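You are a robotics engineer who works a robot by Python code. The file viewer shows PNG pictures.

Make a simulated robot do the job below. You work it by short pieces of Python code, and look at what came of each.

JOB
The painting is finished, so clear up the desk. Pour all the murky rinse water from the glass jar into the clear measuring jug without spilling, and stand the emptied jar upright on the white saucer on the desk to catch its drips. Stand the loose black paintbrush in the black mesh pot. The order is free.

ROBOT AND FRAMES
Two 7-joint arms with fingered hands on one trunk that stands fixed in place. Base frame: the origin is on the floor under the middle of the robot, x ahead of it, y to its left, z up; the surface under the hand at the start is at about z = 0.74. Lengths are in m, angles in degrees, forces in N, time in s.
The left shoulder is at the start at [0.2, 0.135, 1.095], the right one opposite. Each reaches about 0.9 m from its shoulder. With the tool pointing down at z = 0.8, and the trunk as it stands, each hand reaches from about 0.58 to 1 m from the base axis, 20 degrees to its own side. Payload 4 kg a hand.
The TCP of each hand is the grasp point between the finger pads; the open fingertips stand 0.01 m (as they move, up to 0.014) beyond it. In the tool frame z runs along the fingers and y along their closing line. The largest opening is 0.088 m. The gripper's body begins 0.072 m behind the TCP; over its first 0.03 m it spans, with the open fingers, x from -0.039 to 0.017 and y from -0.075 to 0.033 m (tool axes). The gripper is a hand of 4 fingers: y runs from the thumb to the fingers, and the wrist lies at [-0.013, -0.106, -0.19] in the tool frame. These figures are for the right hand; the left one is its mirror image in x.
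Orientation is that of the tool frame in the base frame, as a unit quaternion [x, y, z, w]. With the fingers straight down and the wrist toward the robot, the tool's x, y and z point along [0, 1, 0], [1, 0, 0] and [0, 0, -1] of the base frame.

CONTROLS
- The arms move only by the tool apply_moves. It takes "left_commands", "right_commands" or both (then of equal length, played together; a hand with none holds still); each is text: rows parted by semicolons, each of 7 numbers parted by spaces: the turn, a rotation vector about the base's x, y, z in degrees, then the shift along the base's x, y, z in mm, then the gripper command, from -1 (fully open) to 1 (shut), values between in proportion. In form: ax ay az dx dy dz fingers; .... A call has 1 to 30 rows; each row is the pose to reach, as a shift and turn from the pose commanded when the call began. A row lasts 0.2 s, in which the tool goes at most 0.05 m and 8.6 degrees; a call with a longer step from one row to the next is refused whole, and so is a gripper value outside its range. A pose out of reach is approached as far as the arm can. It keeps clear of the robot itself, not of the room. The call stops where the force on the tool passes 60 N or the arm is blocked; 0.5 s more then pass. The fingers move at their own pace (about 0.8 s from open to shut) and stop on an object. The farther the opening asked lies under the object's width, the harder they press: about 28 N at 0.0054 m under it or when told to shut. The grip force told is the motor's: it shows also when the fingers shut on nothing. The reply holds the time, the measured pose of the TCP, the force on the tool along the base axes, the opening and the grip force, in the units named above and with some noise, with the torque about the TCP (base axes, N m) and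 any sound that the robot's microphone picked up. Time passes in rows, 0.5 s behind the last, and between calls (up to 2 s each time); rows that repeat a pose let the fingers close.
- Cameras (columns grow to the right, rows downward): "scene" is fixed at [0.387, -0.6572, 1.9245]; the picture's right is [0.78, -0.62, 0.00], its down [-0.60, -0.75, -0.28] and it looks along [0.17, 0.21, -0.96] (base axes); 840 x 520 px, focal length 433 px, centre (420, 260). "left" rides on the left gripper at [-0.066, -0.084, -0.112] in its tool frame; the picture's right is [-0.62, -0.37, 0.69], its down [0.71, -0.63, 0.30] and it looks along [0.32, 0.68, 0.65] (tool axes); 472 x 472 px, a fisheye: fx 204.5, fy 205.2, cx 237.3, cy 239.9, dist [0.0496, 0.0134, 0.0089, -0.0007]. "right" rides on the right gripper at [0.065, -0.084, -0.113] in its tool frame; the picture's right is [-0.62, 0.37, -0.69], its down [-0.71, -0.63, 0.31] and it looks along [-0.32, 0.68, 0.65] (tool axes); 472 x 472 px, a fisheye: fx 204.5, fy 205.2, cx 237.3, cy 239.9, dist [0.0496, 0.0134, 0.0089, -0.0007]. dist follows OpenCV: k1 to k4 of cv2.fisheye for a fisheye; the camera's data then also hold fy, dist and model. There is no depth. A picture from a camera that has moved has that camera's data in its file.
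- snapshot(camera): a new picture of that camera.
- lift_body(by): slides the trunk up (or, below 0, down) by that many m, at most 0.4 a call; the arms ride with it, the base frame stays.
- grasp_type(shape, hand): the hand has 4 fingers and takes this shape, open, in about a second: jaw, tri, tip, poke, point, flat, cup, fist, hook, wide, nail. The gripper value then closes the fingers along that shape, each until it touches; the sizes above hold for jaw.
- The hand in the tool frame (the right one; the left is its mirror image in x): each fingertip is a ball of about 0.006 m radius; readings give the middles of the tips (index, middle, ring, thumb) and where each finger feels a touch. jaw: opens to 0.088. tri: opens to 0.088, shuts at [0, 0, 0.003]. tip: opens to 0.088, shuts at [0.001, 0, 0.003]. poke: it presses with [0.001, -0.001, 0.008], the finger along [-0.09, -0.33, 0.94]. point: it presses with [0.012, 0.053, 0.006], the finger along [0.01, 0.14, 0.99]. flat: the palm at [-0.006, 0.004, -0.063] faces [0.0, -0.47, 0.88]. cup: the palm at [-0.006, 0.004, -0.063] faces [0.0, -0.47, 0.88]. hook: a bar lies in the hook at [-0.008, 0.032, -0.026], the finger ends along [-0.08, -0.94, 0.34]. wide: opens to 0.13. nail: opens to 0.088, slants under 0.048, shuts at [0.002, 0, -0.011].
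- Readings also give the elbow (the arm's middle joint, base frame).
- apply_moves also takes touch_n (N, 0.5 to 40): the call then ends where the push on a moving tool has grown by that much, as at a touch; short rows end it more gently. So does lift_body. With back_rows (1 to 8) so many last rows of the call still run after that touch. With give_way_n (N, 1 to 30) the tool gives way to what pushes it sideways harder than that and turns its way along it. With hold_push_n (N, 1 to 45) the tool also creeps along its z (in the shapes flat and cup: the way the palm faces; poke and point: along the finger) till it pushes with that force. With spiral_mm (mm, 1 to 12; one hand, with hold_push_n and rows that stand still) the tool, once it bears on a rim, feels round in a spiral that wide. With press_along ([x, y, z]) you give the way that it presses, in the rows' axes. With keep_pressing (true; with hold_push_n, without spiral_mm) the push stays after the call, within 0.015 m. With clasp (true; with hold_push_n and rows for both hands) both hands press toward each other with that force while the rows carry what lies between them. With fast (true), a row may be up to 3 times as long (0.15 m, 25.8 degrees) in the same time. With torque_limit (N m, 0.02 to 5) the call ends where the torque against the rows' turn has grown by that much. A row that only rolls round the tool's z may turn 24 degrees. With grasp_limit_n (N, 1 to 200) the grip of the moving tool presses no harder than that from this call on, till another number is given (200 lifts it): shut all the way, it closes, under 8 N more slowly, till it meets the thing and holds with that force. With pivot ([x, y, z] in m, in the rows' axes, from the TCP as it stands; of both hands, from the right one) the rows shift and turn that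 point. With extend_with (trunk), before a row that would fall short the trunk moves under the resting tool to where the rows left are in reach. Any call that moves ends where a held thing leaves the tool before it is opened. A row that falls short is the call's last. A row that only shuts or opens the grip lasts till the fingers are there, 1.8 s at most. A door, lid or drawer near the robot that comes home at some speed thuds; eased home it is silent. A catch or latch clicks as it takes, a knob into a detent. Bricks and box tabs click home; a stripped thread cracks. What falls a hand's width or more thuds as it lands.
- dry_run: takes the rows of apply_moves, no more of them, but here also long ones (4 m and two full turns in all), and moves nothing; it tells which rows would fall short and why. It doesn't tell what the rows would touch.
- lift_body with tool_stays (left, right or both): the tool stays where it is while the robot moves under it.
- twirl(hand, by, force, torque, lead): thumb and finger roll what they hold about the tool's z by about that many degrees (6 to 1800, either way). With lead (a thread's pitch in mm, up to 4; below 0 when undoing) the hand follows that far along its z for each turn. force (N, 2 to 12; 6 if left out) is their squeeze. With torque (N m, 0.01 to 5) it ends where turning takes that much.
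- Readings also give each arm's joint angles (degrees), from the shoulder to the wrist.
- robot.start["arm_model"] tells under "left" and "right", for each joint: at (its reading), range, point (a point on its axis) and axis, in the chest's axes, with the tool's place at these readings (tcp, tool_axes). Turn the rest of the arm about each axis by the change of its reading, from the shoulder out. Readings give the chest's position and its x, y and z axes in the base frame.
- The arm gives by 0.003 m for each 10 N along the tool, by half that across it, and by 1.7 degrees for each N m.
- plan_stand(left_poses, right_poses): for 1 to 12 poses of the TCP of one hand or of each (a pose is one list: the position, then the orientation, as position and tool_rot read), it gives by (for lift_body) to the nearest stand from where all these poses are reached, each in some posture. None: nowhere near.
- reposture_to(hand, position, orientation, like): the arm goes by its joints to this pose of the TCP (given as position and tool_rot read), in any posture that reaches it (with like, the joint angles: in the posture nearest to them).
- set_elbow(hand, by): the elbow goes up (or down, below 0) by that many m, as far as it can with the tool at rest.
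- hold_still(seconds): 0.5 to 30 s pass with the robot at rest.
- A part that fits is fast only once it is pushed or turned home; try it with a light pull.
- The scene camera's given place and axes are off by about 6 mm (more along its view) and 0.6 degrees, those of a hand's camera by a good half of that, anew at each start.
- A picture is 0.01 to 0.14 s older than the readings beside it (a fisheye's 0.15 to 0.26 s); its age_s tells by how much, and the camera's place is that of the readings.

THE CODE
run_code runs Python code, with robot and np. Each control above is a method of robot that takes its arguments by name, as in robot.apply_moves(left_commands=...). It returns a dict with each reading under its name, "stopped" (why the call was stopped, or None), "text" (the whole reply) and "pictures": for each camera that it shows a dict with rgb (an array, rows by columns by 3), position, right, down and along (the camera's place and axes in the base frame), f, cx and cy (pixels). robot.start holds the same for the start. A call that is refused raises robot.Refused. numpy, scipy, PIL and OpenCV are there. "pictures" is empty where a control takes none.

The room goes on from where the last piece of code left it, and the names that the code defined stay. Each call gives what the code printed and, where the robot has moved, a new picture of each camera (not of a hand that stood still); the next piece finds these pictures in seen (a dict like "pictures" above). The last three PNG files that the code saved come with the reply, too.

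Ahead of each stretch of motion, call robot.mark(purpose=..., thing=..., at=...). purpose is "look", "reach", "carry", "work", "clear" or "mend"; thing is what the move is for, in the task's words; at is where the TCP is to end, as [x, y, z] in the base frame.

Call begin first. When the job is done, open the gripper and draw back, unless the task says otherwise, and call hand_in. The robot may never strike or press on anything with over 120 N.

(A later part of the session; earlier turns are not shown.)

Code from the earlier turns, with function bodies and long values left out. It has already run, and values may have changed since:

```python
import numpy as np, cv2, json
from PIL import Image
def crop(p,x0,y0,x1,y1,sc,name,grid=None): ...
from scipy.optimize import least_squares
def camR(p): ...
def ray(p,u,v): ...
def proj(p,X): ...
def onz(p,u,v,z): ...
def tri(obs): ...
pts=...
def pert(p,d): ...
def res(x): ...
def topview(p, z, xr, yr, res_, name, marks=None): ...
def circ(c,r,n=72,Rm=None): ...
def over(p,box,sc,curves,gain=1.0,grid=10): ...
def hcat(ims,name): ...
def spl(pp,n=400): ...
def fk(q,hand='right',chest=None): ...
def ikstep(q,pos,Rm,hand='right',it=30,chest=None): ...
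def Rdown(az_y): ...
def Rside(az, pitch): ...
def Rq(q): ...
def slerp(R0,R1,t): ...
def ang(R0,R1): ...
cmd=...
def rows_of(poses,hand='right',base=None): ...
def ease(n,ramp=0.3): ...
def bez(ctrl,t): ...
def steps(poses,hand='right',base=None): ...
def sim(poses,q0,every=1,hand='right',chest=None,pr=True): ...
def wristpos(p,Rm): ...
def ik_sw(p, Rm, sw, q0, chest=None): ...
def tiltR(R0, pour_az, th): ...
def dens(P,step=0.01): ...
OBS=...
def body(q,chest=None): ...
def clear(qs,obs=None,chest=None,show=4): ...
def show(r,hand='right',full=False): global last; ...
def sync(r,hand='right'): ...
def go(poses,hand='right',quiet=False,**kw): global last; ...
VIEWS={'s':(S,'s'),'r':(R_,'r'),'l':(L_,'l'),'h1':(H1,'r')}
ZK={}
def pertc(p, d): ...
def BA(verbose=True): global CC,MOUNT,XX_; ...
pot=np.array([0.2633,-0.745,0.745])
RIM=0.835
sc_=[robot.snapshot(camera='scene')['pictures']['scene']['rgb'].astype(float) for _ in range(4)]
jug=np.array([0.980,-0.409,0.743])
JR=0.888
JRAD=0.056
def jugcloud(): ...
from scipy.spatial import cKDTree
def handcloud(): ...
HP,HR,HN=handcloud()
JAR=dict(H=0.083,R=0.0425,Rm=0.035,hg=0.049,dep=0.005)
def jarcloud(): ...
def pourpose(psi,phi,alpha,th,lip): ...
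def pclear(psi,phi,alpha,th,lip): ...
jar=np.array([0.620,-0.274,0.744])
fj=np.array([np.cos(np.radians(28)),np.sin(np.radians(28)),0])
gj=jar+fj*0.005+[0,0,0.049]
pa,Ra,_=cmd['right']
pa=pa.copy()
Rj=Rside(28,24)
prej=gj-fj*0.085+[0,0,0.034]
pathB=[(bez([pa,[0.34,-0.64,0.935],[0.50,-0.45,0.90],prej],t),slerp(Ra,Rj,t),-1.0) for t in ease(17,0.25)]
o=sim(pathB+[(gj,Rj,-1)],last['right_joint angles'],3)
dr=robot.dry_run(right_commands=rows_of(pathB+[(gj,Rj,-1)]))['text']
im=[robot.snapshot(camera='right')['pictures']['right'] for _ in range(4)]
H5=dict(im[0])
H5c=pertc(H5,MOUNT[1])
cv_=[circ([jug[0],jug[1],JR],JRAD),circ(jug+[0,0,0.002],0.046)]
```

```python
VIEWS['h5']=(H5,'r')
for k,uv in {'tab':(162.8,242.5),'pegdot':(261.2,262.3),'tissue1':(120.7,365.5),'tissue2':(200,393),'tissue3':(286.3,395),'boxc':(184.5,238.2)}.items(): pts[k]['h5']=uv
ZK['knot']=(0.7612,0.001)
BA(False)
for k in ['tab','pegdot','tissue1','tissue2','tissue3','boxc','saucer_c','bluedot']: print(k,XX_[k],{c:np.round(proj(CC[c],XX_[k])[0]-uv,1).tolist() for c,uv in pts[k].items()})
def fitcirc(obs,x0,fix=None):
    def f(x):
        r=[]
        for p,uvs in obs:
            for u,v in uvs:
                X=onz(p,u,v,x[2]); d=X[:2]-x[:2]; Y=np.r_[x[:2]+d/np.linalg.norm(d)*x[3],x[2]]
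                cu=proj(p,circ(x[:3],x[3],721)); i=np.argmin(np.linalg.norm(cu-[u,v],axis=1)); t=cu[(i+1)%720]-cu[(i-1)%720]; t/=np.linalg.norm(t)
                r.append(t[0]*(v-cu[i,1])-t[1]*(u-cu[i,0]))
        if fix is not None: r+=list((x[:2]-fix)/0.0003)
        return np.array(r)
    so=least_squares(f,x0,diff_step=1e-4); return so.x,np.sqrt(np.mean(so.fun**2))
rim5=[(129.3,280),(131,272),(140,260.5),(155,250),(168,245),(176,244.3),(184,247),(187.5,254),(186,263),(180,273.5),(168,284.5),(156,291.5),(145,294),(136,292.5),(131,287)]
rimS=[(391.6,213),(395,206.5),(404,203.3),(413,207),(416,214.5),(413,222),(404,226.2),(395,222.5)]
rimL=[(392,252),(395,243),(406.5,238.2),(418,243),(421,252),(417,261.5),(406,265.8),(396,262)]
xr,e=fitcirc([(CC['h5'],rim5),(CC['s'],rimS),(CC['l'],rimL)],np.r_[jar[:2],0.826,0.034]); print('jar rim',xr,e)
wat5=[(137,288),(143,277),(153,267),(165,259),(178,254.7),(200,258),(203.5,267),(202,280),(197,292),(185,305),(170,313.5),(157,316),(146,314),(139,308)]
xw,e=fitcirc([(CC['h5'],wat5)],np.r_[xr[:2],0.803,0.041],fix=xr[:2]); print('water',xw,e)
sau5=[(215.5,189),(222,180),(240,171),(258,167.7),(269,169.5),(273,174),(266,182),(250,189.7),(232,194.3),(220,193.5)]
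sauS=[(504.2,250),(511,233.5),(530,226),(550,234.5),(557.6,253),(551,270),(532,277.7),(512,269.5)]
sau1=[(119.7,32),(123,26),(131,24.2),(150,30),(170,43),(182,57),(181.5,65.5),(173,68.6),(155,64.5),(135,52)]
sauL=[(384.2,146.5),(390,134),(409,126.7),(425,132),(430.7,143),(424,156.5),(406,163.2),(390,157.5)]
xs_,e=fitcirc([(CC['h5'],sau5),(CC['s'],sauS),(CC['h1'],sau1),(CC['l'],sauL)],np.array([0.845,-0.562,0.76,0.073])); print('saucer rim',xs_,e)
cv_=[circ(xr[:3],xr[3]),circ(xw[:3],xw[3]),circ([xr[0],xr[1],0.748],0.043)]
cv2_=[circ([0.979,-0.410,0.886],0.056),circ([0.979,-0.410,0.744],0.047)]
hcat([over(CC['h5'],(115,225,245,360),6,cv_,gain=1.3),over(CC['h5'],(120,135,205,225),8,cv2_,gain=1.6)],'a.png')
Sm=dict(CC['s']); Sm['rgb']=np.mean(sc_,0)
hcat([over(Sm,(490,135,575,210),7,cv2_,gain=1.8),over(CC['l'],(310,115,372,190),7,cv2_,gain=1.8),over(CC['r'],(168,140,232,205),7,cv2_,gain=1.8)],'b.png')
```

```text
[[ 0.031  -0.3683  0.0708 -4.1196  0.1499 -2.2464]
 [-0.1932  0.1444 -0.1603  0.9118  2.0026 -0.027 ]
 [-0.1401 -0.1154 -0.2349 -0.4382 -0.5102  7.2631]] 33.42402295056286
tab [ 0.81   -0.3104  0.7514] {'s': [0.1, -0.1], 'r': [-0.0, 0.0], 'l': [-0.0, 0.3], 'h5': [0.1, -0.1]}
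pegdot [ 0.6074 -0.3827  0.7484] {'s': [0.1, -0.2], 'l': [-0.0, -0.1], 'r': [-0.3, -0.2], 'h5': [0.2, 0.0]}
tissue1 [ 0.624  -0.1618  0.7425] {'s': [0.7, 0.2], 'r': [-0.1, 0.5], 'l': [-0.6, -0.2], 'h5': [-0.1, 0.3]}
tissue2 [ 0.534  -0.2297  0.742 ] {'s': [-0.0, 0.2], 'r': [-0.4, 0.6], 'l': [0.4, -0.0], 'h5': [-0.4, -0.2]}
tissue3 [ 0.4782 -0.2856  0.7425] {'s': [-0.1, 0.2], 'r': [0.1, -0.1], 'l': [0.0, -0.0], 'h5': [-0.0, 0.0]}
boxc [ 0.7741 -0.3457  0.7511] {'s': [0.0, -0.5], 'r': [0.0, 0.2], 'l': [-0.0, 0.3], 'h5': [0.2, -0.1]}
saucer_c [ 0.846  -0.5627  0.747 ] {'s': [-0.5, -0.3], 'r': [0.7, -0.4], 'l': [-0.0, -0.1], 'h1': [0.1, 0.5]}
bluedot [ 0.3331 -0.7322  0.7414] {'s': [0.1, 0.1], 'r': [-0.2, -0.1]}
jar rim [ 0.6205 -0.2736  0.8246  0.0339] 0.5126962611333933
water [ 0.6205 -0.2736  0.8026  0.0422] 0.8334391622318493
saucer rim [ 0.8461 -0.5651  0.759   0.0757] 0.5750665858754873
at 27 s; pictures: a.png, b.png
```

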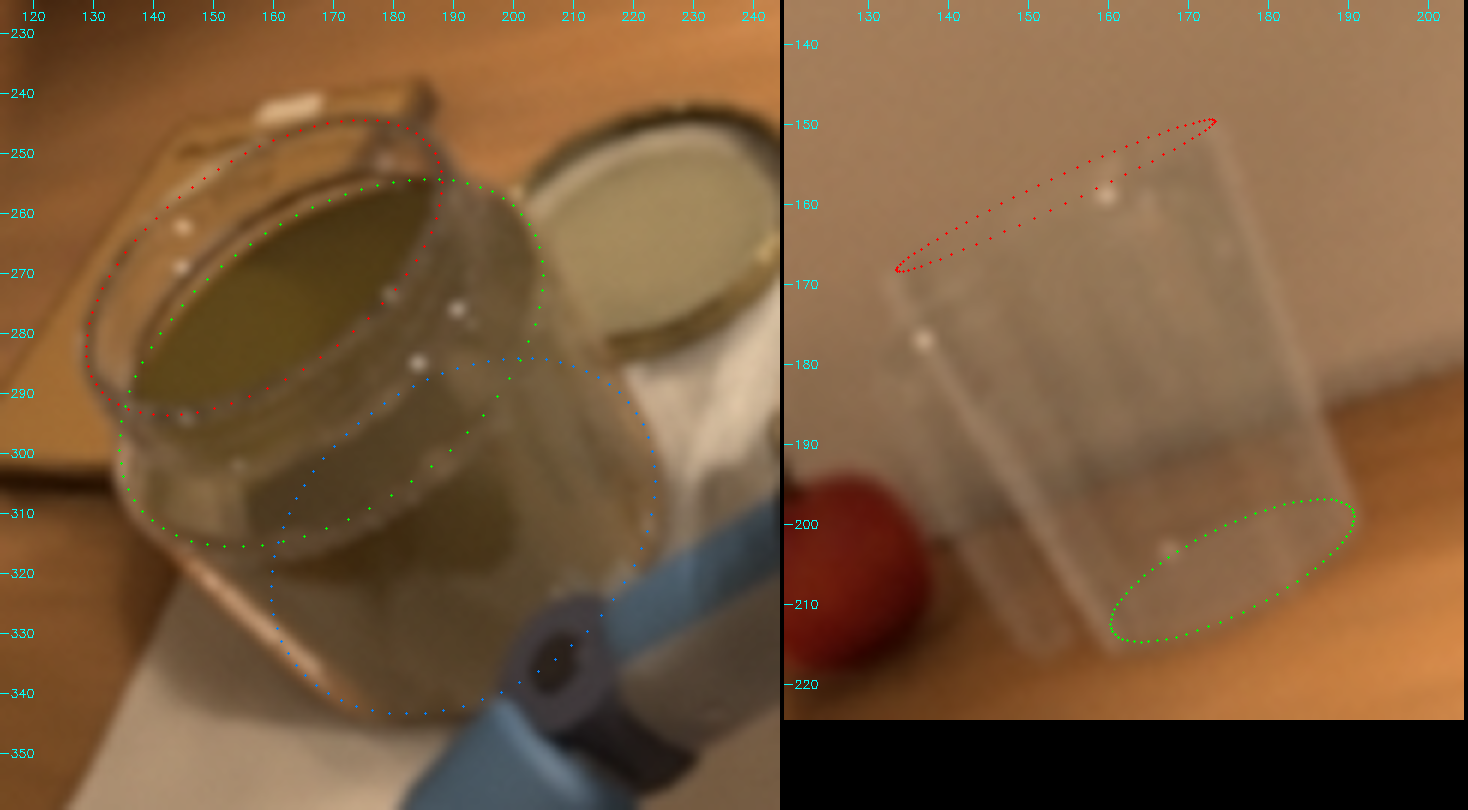

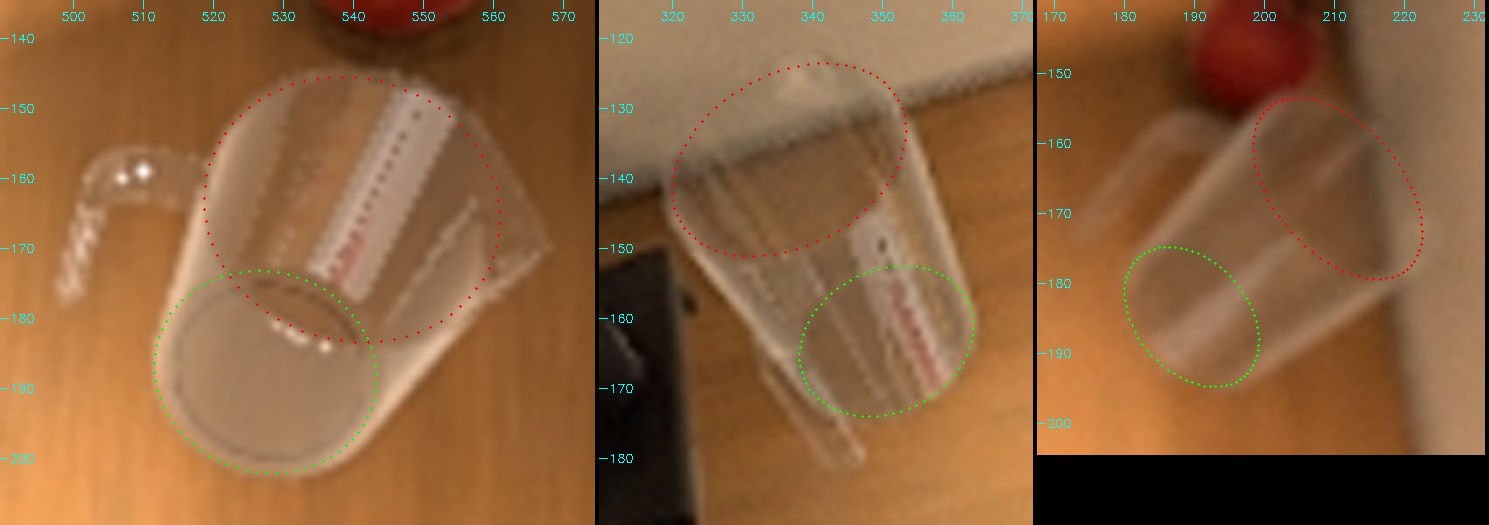

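```python
jar=np.array([0.6205,-0.2736,0.7425]); jug=np.array([0.980,-0.4095,0.742]); JR=0.886; JRAD=0.057
gj=jar+fj*0.005+[0,0,0.0475]
pa=cmd['right'][0].copy(); pm=gj-fj*0.015+[0,0,0.001]
robot.mark(purpose='reach',thing='glass jar',at=[float(v) for v in gj])
r=go([(bez([pa,pm-fj*0.025+[0,0,0.005],pm],t),Rj,-1.0) for t in ease(6)],quiet=True)
print(r['stopped'],r['right_wrist_force'],r.get('right_touch'))
r=go([(pm+(gj-pm)*t,Rj,-1+0.25*t) for t in (0.34,0.67,1.0)],touch_n=2)
```

```text
None [-0.5, 0.8, 0.2] None
t 29.2 stopped None
   right_position [0.6244, -0.2713, 0.7922]
   right_tool_rot [0.812, 0.203, 0.531, -0.132]
   right_wrist_force [-0.3, -0.2, 0.2]
   right_moment [0.01, 0.0, 0.01]
   right_opening 0.1161
   right_finger_force 1.5
   right_shape wide
   right_fingertips [[0.0051, 0.0617, -0.0059], [-0.0087, 0.0625, -0.004], [-0.0228, 0.063, -0.0081], [-0.0005, -0.0638, -0.0066]]
   right_joint angles [65.4, 82.9, 28.7, 132.1, -29.5, -79.8, 31.3]
   right_elbow [0.3674, -0.4562, 1.1052]
   right joints allow a turn about the tool's z of [280.0, -270.0]
   chest position [0.2015, 0.0006, 1.0958]
at 29 s; pictures: scene, right
```

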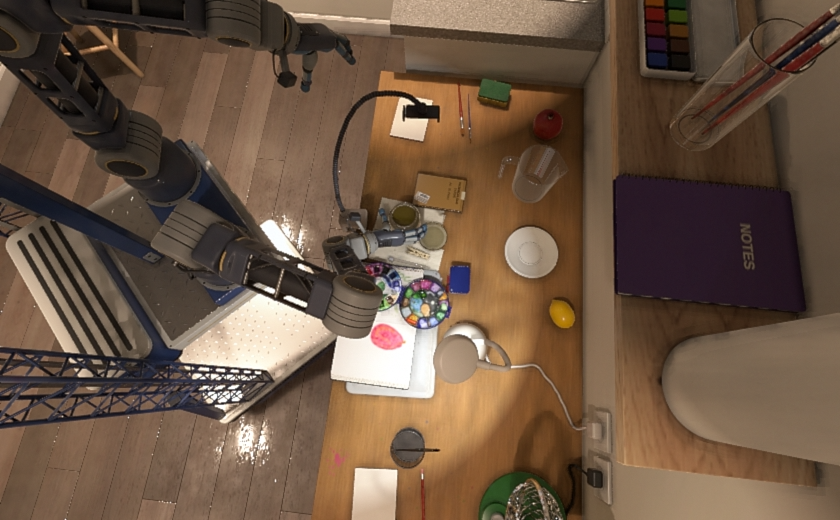

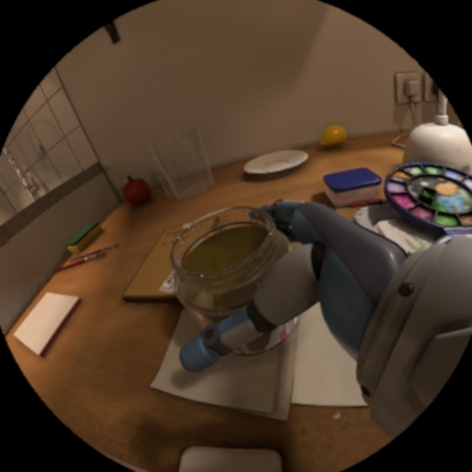

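```python
H6=seen['right']; H6c=pertc(H6,MOUNT[1]); rH6=last
tp=np.array(last['right_position']); tR=Rq(last['right_tool_rot'])
tips6=np.array(last['right_fingertips'])@tR.T+tp
cv_=[circ(xr[:3],xr[3]),circ(xw[:3],xw[3]),circ([xr[0],xr[1],0.748],0.043),tips6]
S6=dict(CC['s']); S6['rgb']=seen['scene']['rgb']
hcat([over(H6c,(160,190,320,380),5,cv_,gain=1.4),over(S6,(365,190,440,260),9,cv_,gain=1.3)],'a.png')
print(tR.T@(np.r_[jar[:2],tp[2]]-tp))
```

```text
[-0.0018  0.0002 -0.0041]
at 29 s; pictures: a.png
```

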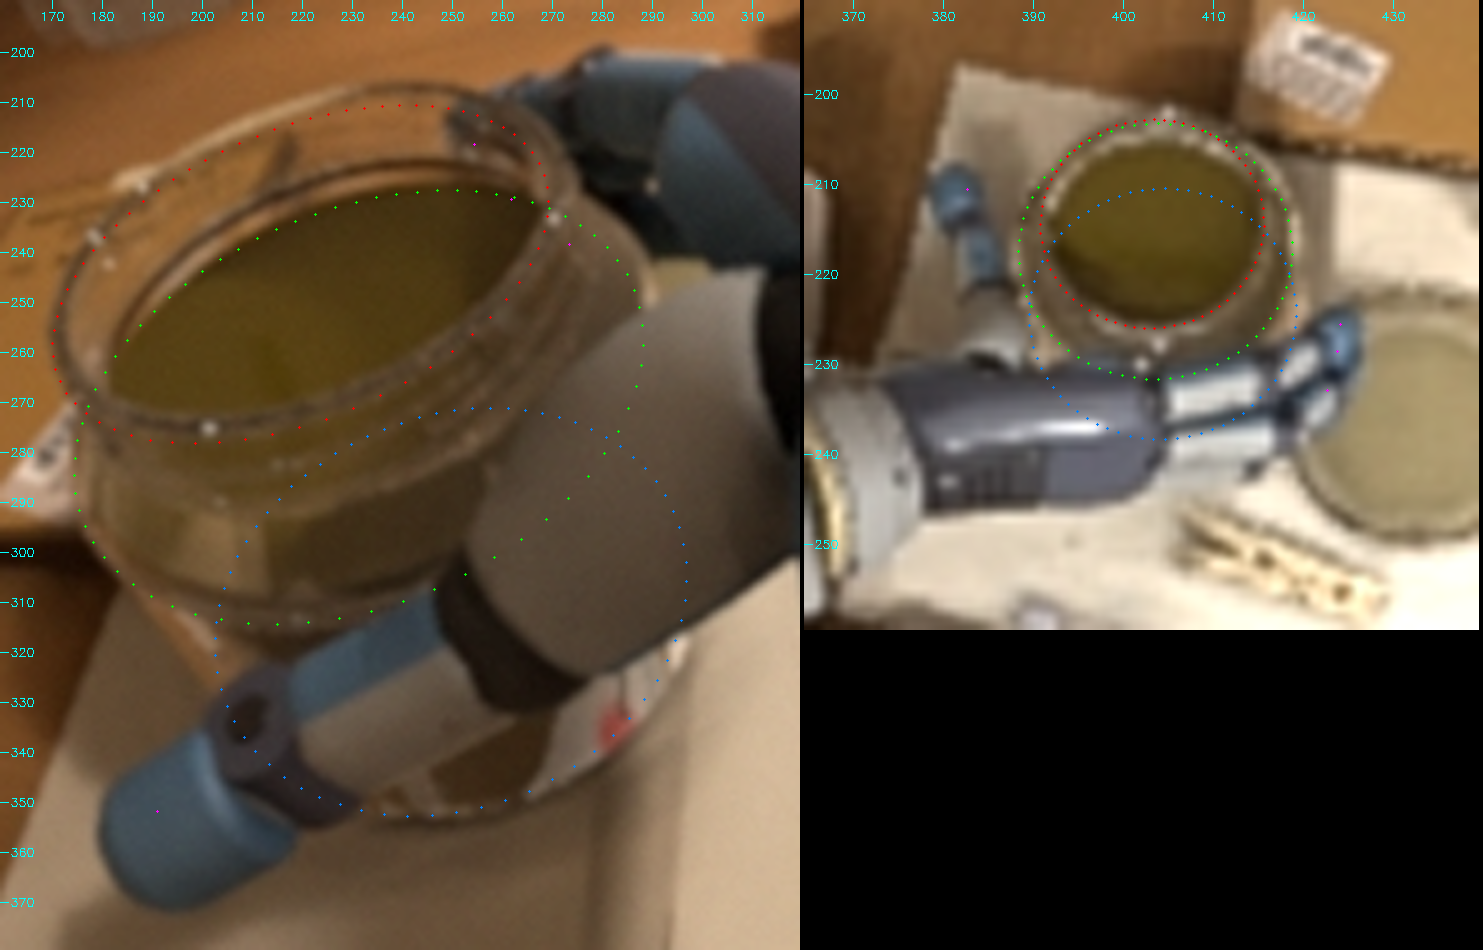

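```python
pa=cmd['right'][0].copy()
r=go([(pa,Rj,gv) for gv in (-0.55,-0.4,-0.25,0.3,0.3)],grasp_limit_n=25)
```

```text
t 31.0 stopped None
   right_position [0.6242, -0.2713, 0.7923]
   right_tool_rot [0.812, 0.203, 0.531, -0.132]
   right_wrist_force [-0.9, -0.3, 0.9]
   right_mean force [-0.47, -0.26, 0.18]
   right_moment [0.0, -0.01, 0.0]
   right_opening 0.0965
   right_finger_force 24.7
   right_shape wide
   right_fingertips [[0.0047, 0.0499, 0.001], [-0.0085, 0.05, 0.0009], [-0.0231, 0.05, -0.0008], [0.0003, -0.0462, 0.0004]]
   right_touch [[0.0063, 0.0465, -0.0131], [-0.0094, 0.0468, 0.0009], [-0.0223, 0.0456, 0.0006], [-0.0003, -0.0418, 0.0002]]
   right_joint angles [65.4, 82.9, 28.7, 132.2, -29.6, -79.8, 31.2]
   right_elbow [0.3674, -0.4562, 1.1052]
   right joints allow a turn about the tool's z of [280.0, -270.0]
   chest position [0.2014, 0.0006, 1.0958]
at 31 s; pictures: scene, right
```

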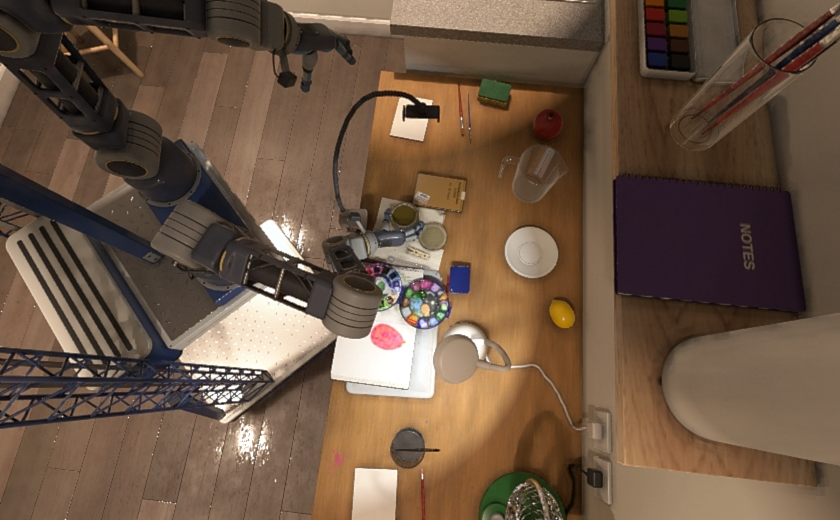

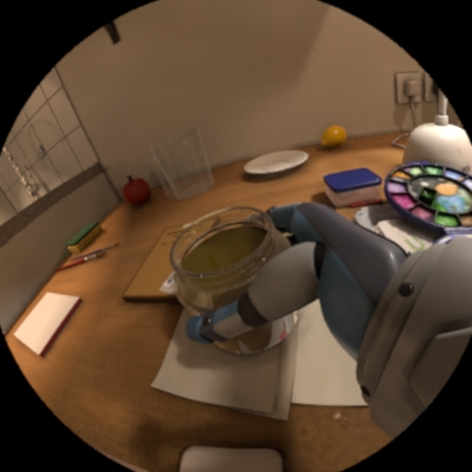

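```python
rG=last; H7=seen['right']; CH=np.array(last['chest position'])
tp=np.array(last['right_position']); tR=Rq(last['right_tool_rot'])
print('cmd-meas',cmd['right'][0]-tp,ang(cmd['right'][1],tR))
cmd['right'][0]=tp.copy()   # rows are relative, so book the true place
gj=tp.copy()
JAR.update(H=0.084,R=0.044,Rm=0.0345,hg=tp[2]-jar[2],dep=float((tp-jar)@fj))
print(JAR)
JC=jugcloud(); KT=cKDTree(JC)
# volume held against tilt
gx=np.arange(-0.042,0.042,0.001)+.0005; gz=np.arange(0.004,0.084,0.001)+.0005
GX,GY,GZ=np.meshgrid(gx,gx,gz,indexing='ij'); rr=np.interp(GZ,[0,0.062,0.072,0.084],[0.0415,0.0415,0.0325,0.0325]); ins=np.hypot(GX,GY)<rr
VX,VZ=GX[ins],GZ[ins]; V0=(VZ<0.061).sum()/1000
def Vmax(th): t=np.radians(th); return (((VZ-0.084)*np.cos(t)-(VX-0.0325)*np.sin(t))<0).sum()/1000
print(V0,[(t,round(Vmax(t))) for t in range(25,140,10)])
PSI,PHI,AL=24,24,82
av=np.array([np.cos(np.radians(AL)),np.sin(np.radians(AL)),0])
for off in (0.018,0.024):
    line=''
    for th in (0,15,25,30,35,40,45,52,60,75,90,100,110,120,130,140):
        for hh in np.arange(0.12,0,-0.002):
            c=pclear(PSI,PHI,AL,th,np.array([jug[0],jug[1],JR+hh-0.002])-av*off)
            if c[0]<0.010: break
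        line+=' %d:%d%s'%(th,hh*1000,c[1][:2])
    print(off,line)
```

```text
cmd-meas [ 0.0007  0.     -0.0023] 0.3551873616975694
{'H': 0.084, 'R': 0.044, 'Rm': 0.0345, 'hg': np.float64(0.049799999999999955), 'dep': 0.004346690687985524}
307.116 [(25, 336), (35, 296), (45, 245), (55, 179), (65, 121), (75, 73), (85, 35), (95, 8), (105, 0), (115, 0), (125, 0), (135, 0)]
0.018  0:93ja 15:89ja 25:87ja 30:87ja 35:85ja 40:77ja 45:67ja 52:55ja 60:45th 75:39th 90:31th 100:25th 110:17th 120:11th 130:5th 140:1th
0.024  0:93ja 15:91ja 25:89ja 30:87ja 35:81ja 40:69ja 45:61ja 52:49ja 60:47th 75:39th 90:29th 100:23th 110:17th 120:11th 130:5th 140:1th
at 31 s; pictures: none, as the robot has not moved
```

```python
def lipat(th):
    hh=np.interp(th,[0,25,35,45,52,60,75,90,105,120,135],[0.100,0.094,0.086,0.068,0.057,0.050,0.042,0.034,0.027,0.022,0.020])
    off=np.interp(th,[0,35,55,90,135],[0.020,0.020,0.024,0.020,0.008])
    return np.array([jug[0],jug[1],JR+hh])-av*off
GR=0.3
def PP(th): p,Rm,_=pourpose(PSI,PHI,AL,th,lipat(th)); return (p,Rm,GR)
lift=[(gj+[0,0,0.035*t],Rj,GR) for t in ease(5,0.4)]
pl=lift[-1][0]; TH0=18
pe,Re,_=PP(TH0)
def carrypose(t):
    p=bez([pl,pl+[0.03,-0.035,0.10],pe+[-0.17,0.04,0.012],pe],t)
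    k=np.clip((t-0.72)/0.28,0,1); th=TH0*k*k*(3-2*k)
    return (p,tiltR(Rside(28+(PSI-28)*t,PHI),AL,th),GR)
tt=np.linspace(0,1,28)[1:]; mj=10*tt**3-15*tt**4+6*tt**5; tt=0.5*mj+0.5*(1-np.cos(np.pi*tt))/2
carry=[carrypose(t) for t in tt]
print('carry steps',steps(carry,base=lift[-1]))
Pc=np.array([pl]+[c[0] for c in carry]+[pe]); print('max acc',np.abs(np.diff(Pc,2,axis=0)).max()/0.04)
# jar in the tool frame
Jt=(jarcloud()+jar-gj)@Rj
print('carry clearance to jug',np.round([min(KT.query(p+Jt@Rm.T)[0].min(),(KT.query(p+HP@Rm.T)[0]-HR).min()) for p,Rm,_ in carry],3))
ths=np.arange(20,104,0.5); Vs=np.array([min(V0,Vmax(t)) for t in ths])
th1=[20,23.5,27.5,31.5]+list(np.interp(np.linspace(V0,10,27)[1:],Vs[::-1][Vs[::-1]<V0],ths[::-1][Vs[::-1]<V0]))
print(np.round(th1,1),len(th1))
pour1=[PP(t) for t in th1]; th2=th1[-1]+(132-th1[-1])*ease(10); pour2=[PP(t) for t in th2]
print('pour clearance',np.round([pclear(PSI,PHI,AL,t,lipat(t))[0] for t in list(th1[::3])+list(th2[::2])+[132]],3))
o=sim(lift+carry+pour1+pour2,last['right_joint angles'],6)
clear([a[0] for a in o[5:]],show=6)
print(robot.dry_run(right_commands=rows_of(lift[-1:]+carry[2::3]+pour1[1::2]+pour2[1::2]))['text'])
```

```text
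carry steps (np.float64(0.030424258314807148), np.float64(4.202477085900674))
max acc 0.08230457388084811
carry clearance to jug [0.258 0.257 0.255 0.253 0.249 0.244 0.236 0.226 0.214 0.199 0.182 0.164 0.145 0.126 0.099 0.074 0.051 0.033 0.023 0.02  0.018 0.016 0.016 0.016 0.016 0.016
 0.016]
[20.  23.5 27.5 31.5 35.1 37.7 40.  42.1 44.2 46.1 47.8 49.5 51.2 52.9 54.7 56.5 58.4 60.3 62.3 64.4 66.6 68.9 71.2 73.8 76.4 79.2 82.3 85.5 89.3 93.8] 30
pour clearance [0.016 0.012 0.013 0.014 0.015 0.015 0.013 0.013 0.013 0.013 0.014 0.016 0.018 0.018 0.018 0.018]
5 [ 66.  77.  31. 136. -26. -78.  31.] err 0.0000 elbow [ 0.36 -0.45  1.15] wrist [ 0.42 -0.26  0.89]
11 [ 68.  70.  35. 137. -22. -73.  34.] err 0.0000 elbow [ 0.35 -0.45  1.19] wrist [ 0.44 -0.28  0.93]
17 [ 67.  60.  42. 121. -15. -51.  41.] err 0.0000 elbow [ 0.35 -0.42  1.25] wrist [ 0.53 -0.34  1.  ]
23 [ 53.  66.  38.  83.  -9. -28.  39.] err 0.0000 elbow [ 0.42 -0.39  1.22] wrist [ 0.68 -0.41  1.03]
29 [ 39.  74.  28.  53.  -4. -17.  32.] err 0.0000 elbow [ 0.49 -0.34  1.16] wrist [ 0.77 -0.43  1.02]
35 [ 34.  73.  18.  52.  -0. -22.  25.] err 0.0000 elbow [ 0.5  -0.32  1.17] wrist [ 0.77 -0.42  1.02]
41 [ 30.  74.  10.  53.   3. -29.  17.] err 0.0001 elbow [ 0.51 -0.3   1.16] wrist [ 0.77 -0.41  1.  ]
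47 [ 27.  75.   5.  53.   5. -34.  10.] err 0.0001 elbow [ 0.52 -0.29  1.15] wrist [ 0.78 -0.4   0.99]
53 [ 24.  76.   0.  53.   7. -39.   1.] err 0.0001 elbow [ 0.53 -0.28  1.15] wrist [ 0.78 -0.39  0.98]
59 [ 20.  77.  -6.  54.   9. -46. -10.] err 0.0000 elbow [ 0.54 -0.26  1.14] wrist [ 0.78 -0.37  0.96]
65 [ 15.  80. -13.  53.  11. -54. -25.] err 0.0000 elbow [ 0.55 -0.24  1.12] wrist [ 0.78 -0.36  0.94]
71 [ 11.  84. -20.  51.  11. -61. -42.] err 0.0000 elbow [ 0.55 -0.22  1.1 ] wrist [ 0.78 -0.34  0.91]
[('goose', (0.003, 'elbow', 66)), ('holder', (0.051, 'fore', 64)), ('pal', (0.052, 'flange', 0)), ('clamp', (0.059, 'fing', 0)), ('desk', (0.063, 'hand', 0)), ('lamphead', (0.11, 'elbow', 0))]
every row is in reach
right fingertips at the last pose, as now bent (base frame): [[1.016, -0.396, 0.98], [1.01, -0.403, 0.991], [1.003, -0.409, 1.002], [0.956, -0.445, 0.923]]
at 31 s; pictures: scene
```

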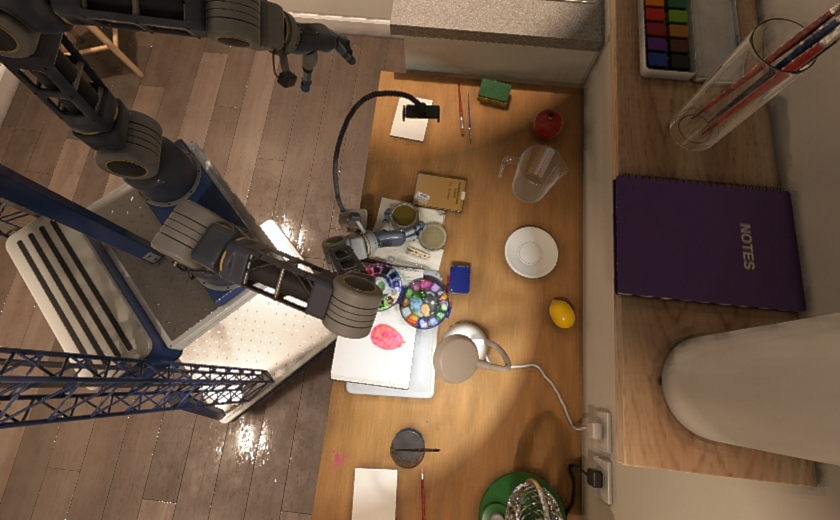

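```python
robot.mark(purpose='carry',thing='glass jar',at=[float(v) for v in pe])
r=go(lift+[lift[-1]]*2)
H8c=pertc(seen['right'] if 'right' not in r['pictures'] else r['pictures']['right'],MOUNT[1])
tp=np.array(last['right_position']); tR=Rq(last['right_tool_rot'])
tRG=Rq(rG['right_tool_rot'])
def jarcurves(tp,tR):
    return [(c-gj)@tRG@tR.T+tp for c in (circ([xr[0],xr[1],0.8265],0.0342),circ([xr[0],xr[1],0.803],0.042),circ([xr[0],xr[1],0.748],0.043))]
hcat([over(pertc(H7,MOUNT[1]),(160,190,320,380),4,jarcurves(gj,tRG),gain=1.4),over(H8c,(160,190,320,380),4,jarcurves(tp,tR),gain=1.4)],'a.png')
```

```text
t 32.5 stopped None
   right_position [0.6247, -0.2716, 0.8259]
   right_tool_rot [0.812, 0.202, 0.531, -0.133]
   right_wrist_force [-0.5, 0.5, -4.5]
   right_mean force [0.23, -0.18, -5.24]
   right_moment [0.06, -0.01, 0.0]
   right_opening 0.0861
   right_finger_force 25.3
   right_shape wide
   right_fingertips [[0.0048, 0.0517, -0.0004], [-0.0099, 0.0518, 0.001], [-0.0231, 0.0526, -0.0009], [-0.0008, -0.0443, 0.0026]]
   right_touch [[0.0043, 0.0485, -0.0146], [-0.0106, 0.0476, 0.001], [-0.0229, 0.0482, -0.0001], [0.0008, -0.0386, -0.0176]]
   right_joint angles [66.3, 77.6, 31.2, 136.6, -26.6, -79.1, 31.2]
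   right_elbow [0.3603, -0.4566, 1.1409]
   right joints allow a turn about the tool's z of [280.0, -270.0]
   chest position [0.2016, 0.0005, 1.0958]
at 33 s; pictures: scene, right, a.png
```

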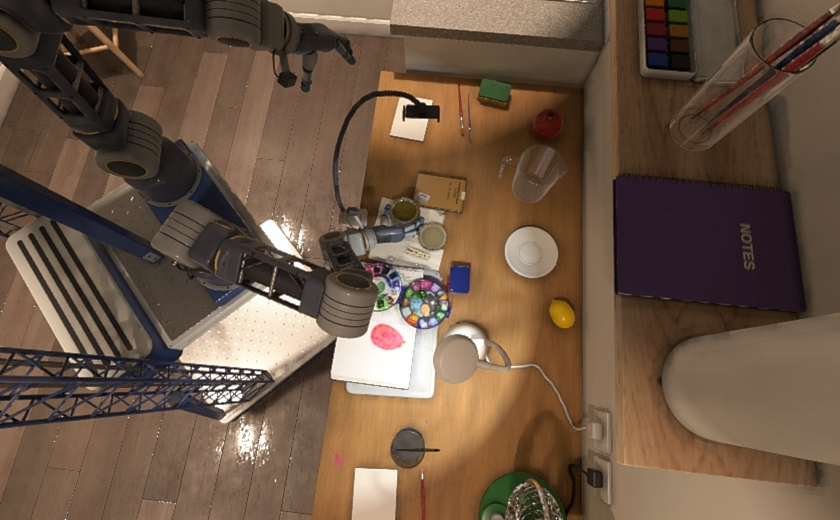

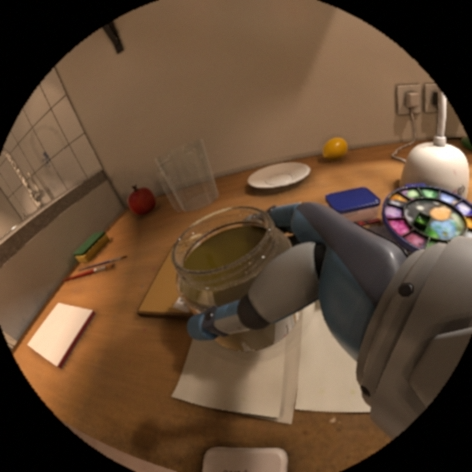

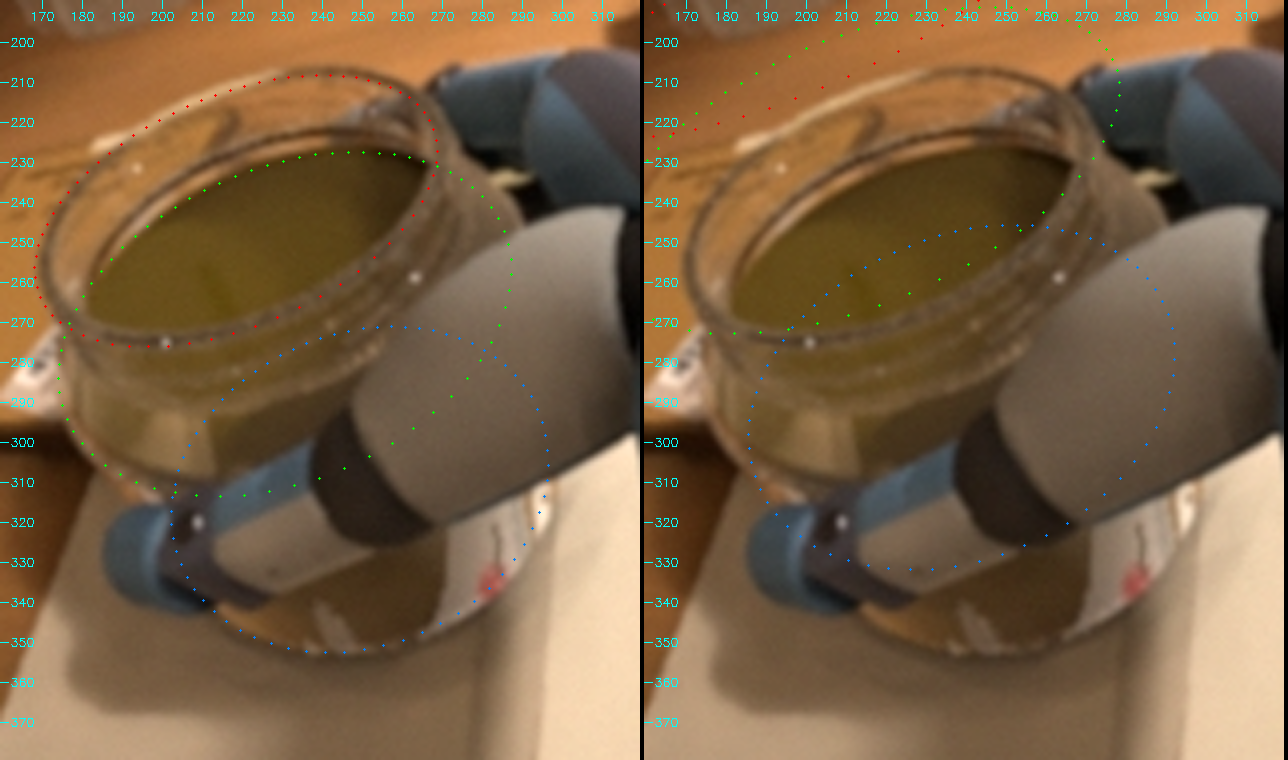

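```python
H8=seen['right']; H8c=pertc(H8,MOUNT[1]); rH8=last
hcat([over(pertc(H7,MOUNT[1]),(160,190,320,380),4.5,jarcurves(gj,tRG),gain=1.4),over(H8c,(160,190,320,380),4.5,jarcurves(tp,tR),gain=1.4)],'a.png')
cv2_=[circ([jug[0],jug[1],JR],JRAD),circ(jug+[0,0,0.002],0.047)]
hcat([over(pertc(H7,MOUNT[1]),(135,115,230,215),7,cv2_,gain=1.9),over(H8c,(140,125,235,225),7,cv2_,gain=1.7)],'b.png')
```

```text
at 33 s; pictures: a.png, b.png
```

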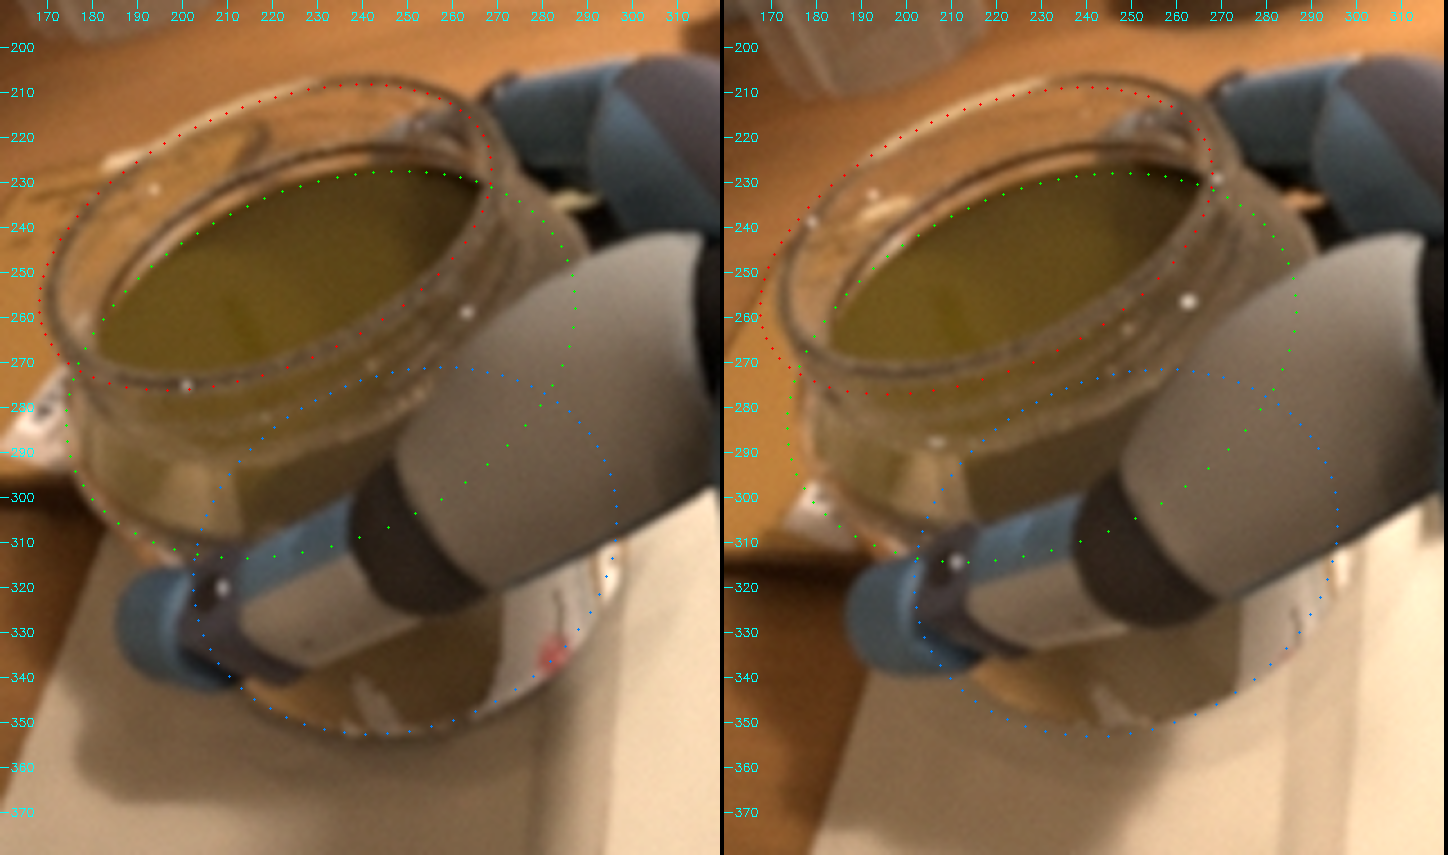

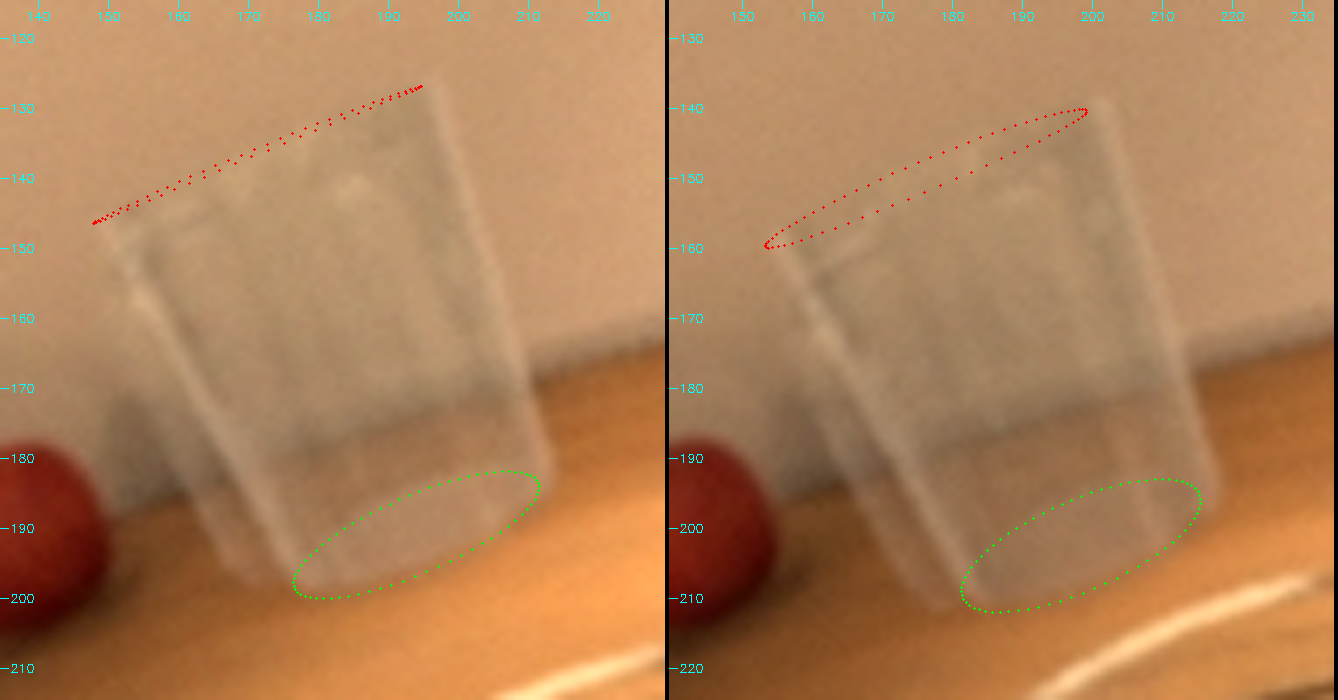

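```python
jug=np.array([0.979,-0.412,0.742]); JR=0.887; JC=jugcloud(); KT=cKDTree(JC)
JAR['lat']=0.0035
def pourpose(psi,phi,alpha,th,lip):
    R0=Rside(psi,phi); f=np.array([np.cos(np.radians(psi)),np.sin(np.radians(psi)),0]); a=np.array([np.cos(np.radians(alpha)),np.sin(np.radians(alpha)),0])
    T=tiltR(np.eye(3),alpha,th); lip0=a*JAR['Rm']+[0,0,JAR['H']]; tcp0=f*JAR['dep']-R0[:,1]*JAR['lat']+[0,0,JAR['hg']]
    return lip+T@(tcp0-lip0),T@R0,lip+(jarcloud()-lip0)@T.T
pl=cmd['right'][0].copy(); pe,Re,_=PP(TH0)
def carrypose(t):
    p=bez([pl,pl+[0.03,-0.035,0.105],pe+[-0.17,0.04,0.02],pe],t)
    k=np.clip((t-0.70)/0.30,0,1); th=TH0*k*k*(3-2*k)
    return (p,tiltR(Rside(28+(PSI-28)*t,PHI),AL,th),GR)
tt=np.linspace(0,1,26)[1:]; tt=(1-np.cos(np.pi*tt))/2
carry=[carrypose(t) for t in tt]
Jt=(jarcloud()+jar-gj)@Rj+[0,0.0035,0]
cl=[min(KT.query(p+Jt@Rm.T)[0].min(),(KT.query(p+HP@Rm.T)[0]-HR).min()) for p,Rm,_ in carry]
print(steps(carry),min(cl))
robot.mark(purpose='carry',thing='glass jar',at=[float(v) for v in pe])
r=go(carry)
print('target',pe)
```

```text
(np.float64(0.029778739658633466), np.float64(4.078727966459172)) 0.01624851655510929
t 37.9 stopped None
   right_position [0.9739, -0.4719, 0.9584]
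   right_tool_rot [0.839, 0.251, 0.482, 0.013]
   right_wrist_force [0.1, -0.6, -5.1]
   right_moment [0.05, -0.05, -0.01]
   right_opening 0.0794
   right_finger_force 25.1
   right_shape wide
   right_fingertips [[0.0069, 0.0462, 0.0035], [-0.0099, 0.0493, 0.0025], [-0.0232, 0.0481, -0.0003], [-0.0023, -0.0467, 0.003]]
   right_touch [[0.0054, 0.0421, -0.0041], [-0.0102, 0.0463, 0.0022], [-0.023, 0.0445, 0.001], [-0.0012, -0.0386, -0.0165]]
   right_joint angles [38.5, 74.3, 28.1, 52.9, -3.1, -17.4, 31.2]
   right_elbow [0.4886, -0.3424, 1.1619]
   right joints allow a turn about the tool's z of [20.0, -50.0]
   chest position [0.2032, -0.0009, 1.0927]
target [ 0.9727 -0.4701  0.9592]
at 38 s; pictures: scene, right
```

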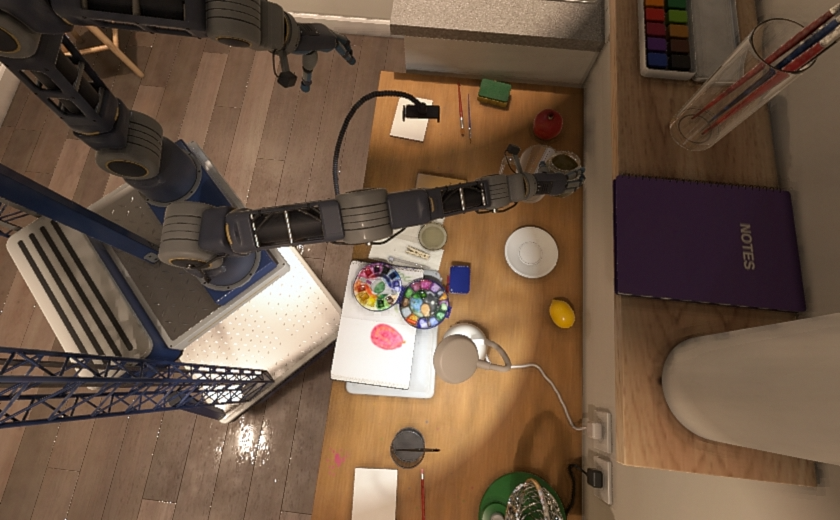

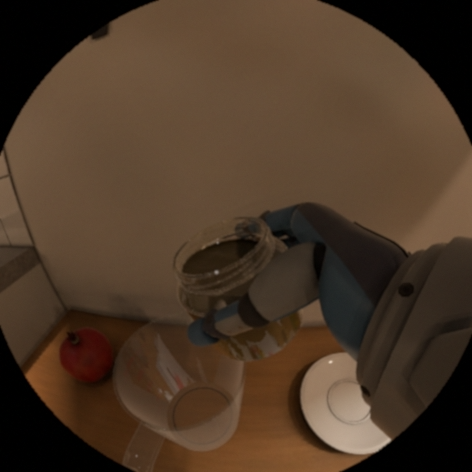

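```python
def avgshot(cam,n=4):
    im=[robot.snapshot(camera=cam)['pictures'][cam] for _ in range(n)]
    Hh=dict(im[0]); Hh['rgb']=np.mean([p['rgb'].astype(float) for p in im],0)
    for a in('position','right','down','along'): Hh[a]=np.mean([p[a] for p in im],0)
    if cam=='scene':
        q=dict(CC['s']); q['rgb']=Hh['rgb']; return q
    return pertc(Hh,MOUNT[1])
rH9=last; H9a=seen['right']
H9c=avgshot('right',3); S9=avgshot('scene',2)
tp=np.array(last['right_position']); tR=Rq(last['right_tool_rot'])
cv2_=[circ([jug[0],jug[1],JR],JRAD),circ(jug+[0,0,0.002],0.047)]
hcat([over(H9c,(160,200,320,380),5,[],gain=2.2),over(H9c,(160,200,320,380),5,jarcurves(tp,tR),gain=2.2)],'a.png')
hcat([over(H9c,(100,305,260,472),5,cv2_,gain=2.2),over(S9,(505,135,595,210),8,cv2_+jarcurves(tp,tR),gain=1.8)],'b.png')
```

```text
at 39 s; pictures: a.png, b.png
```

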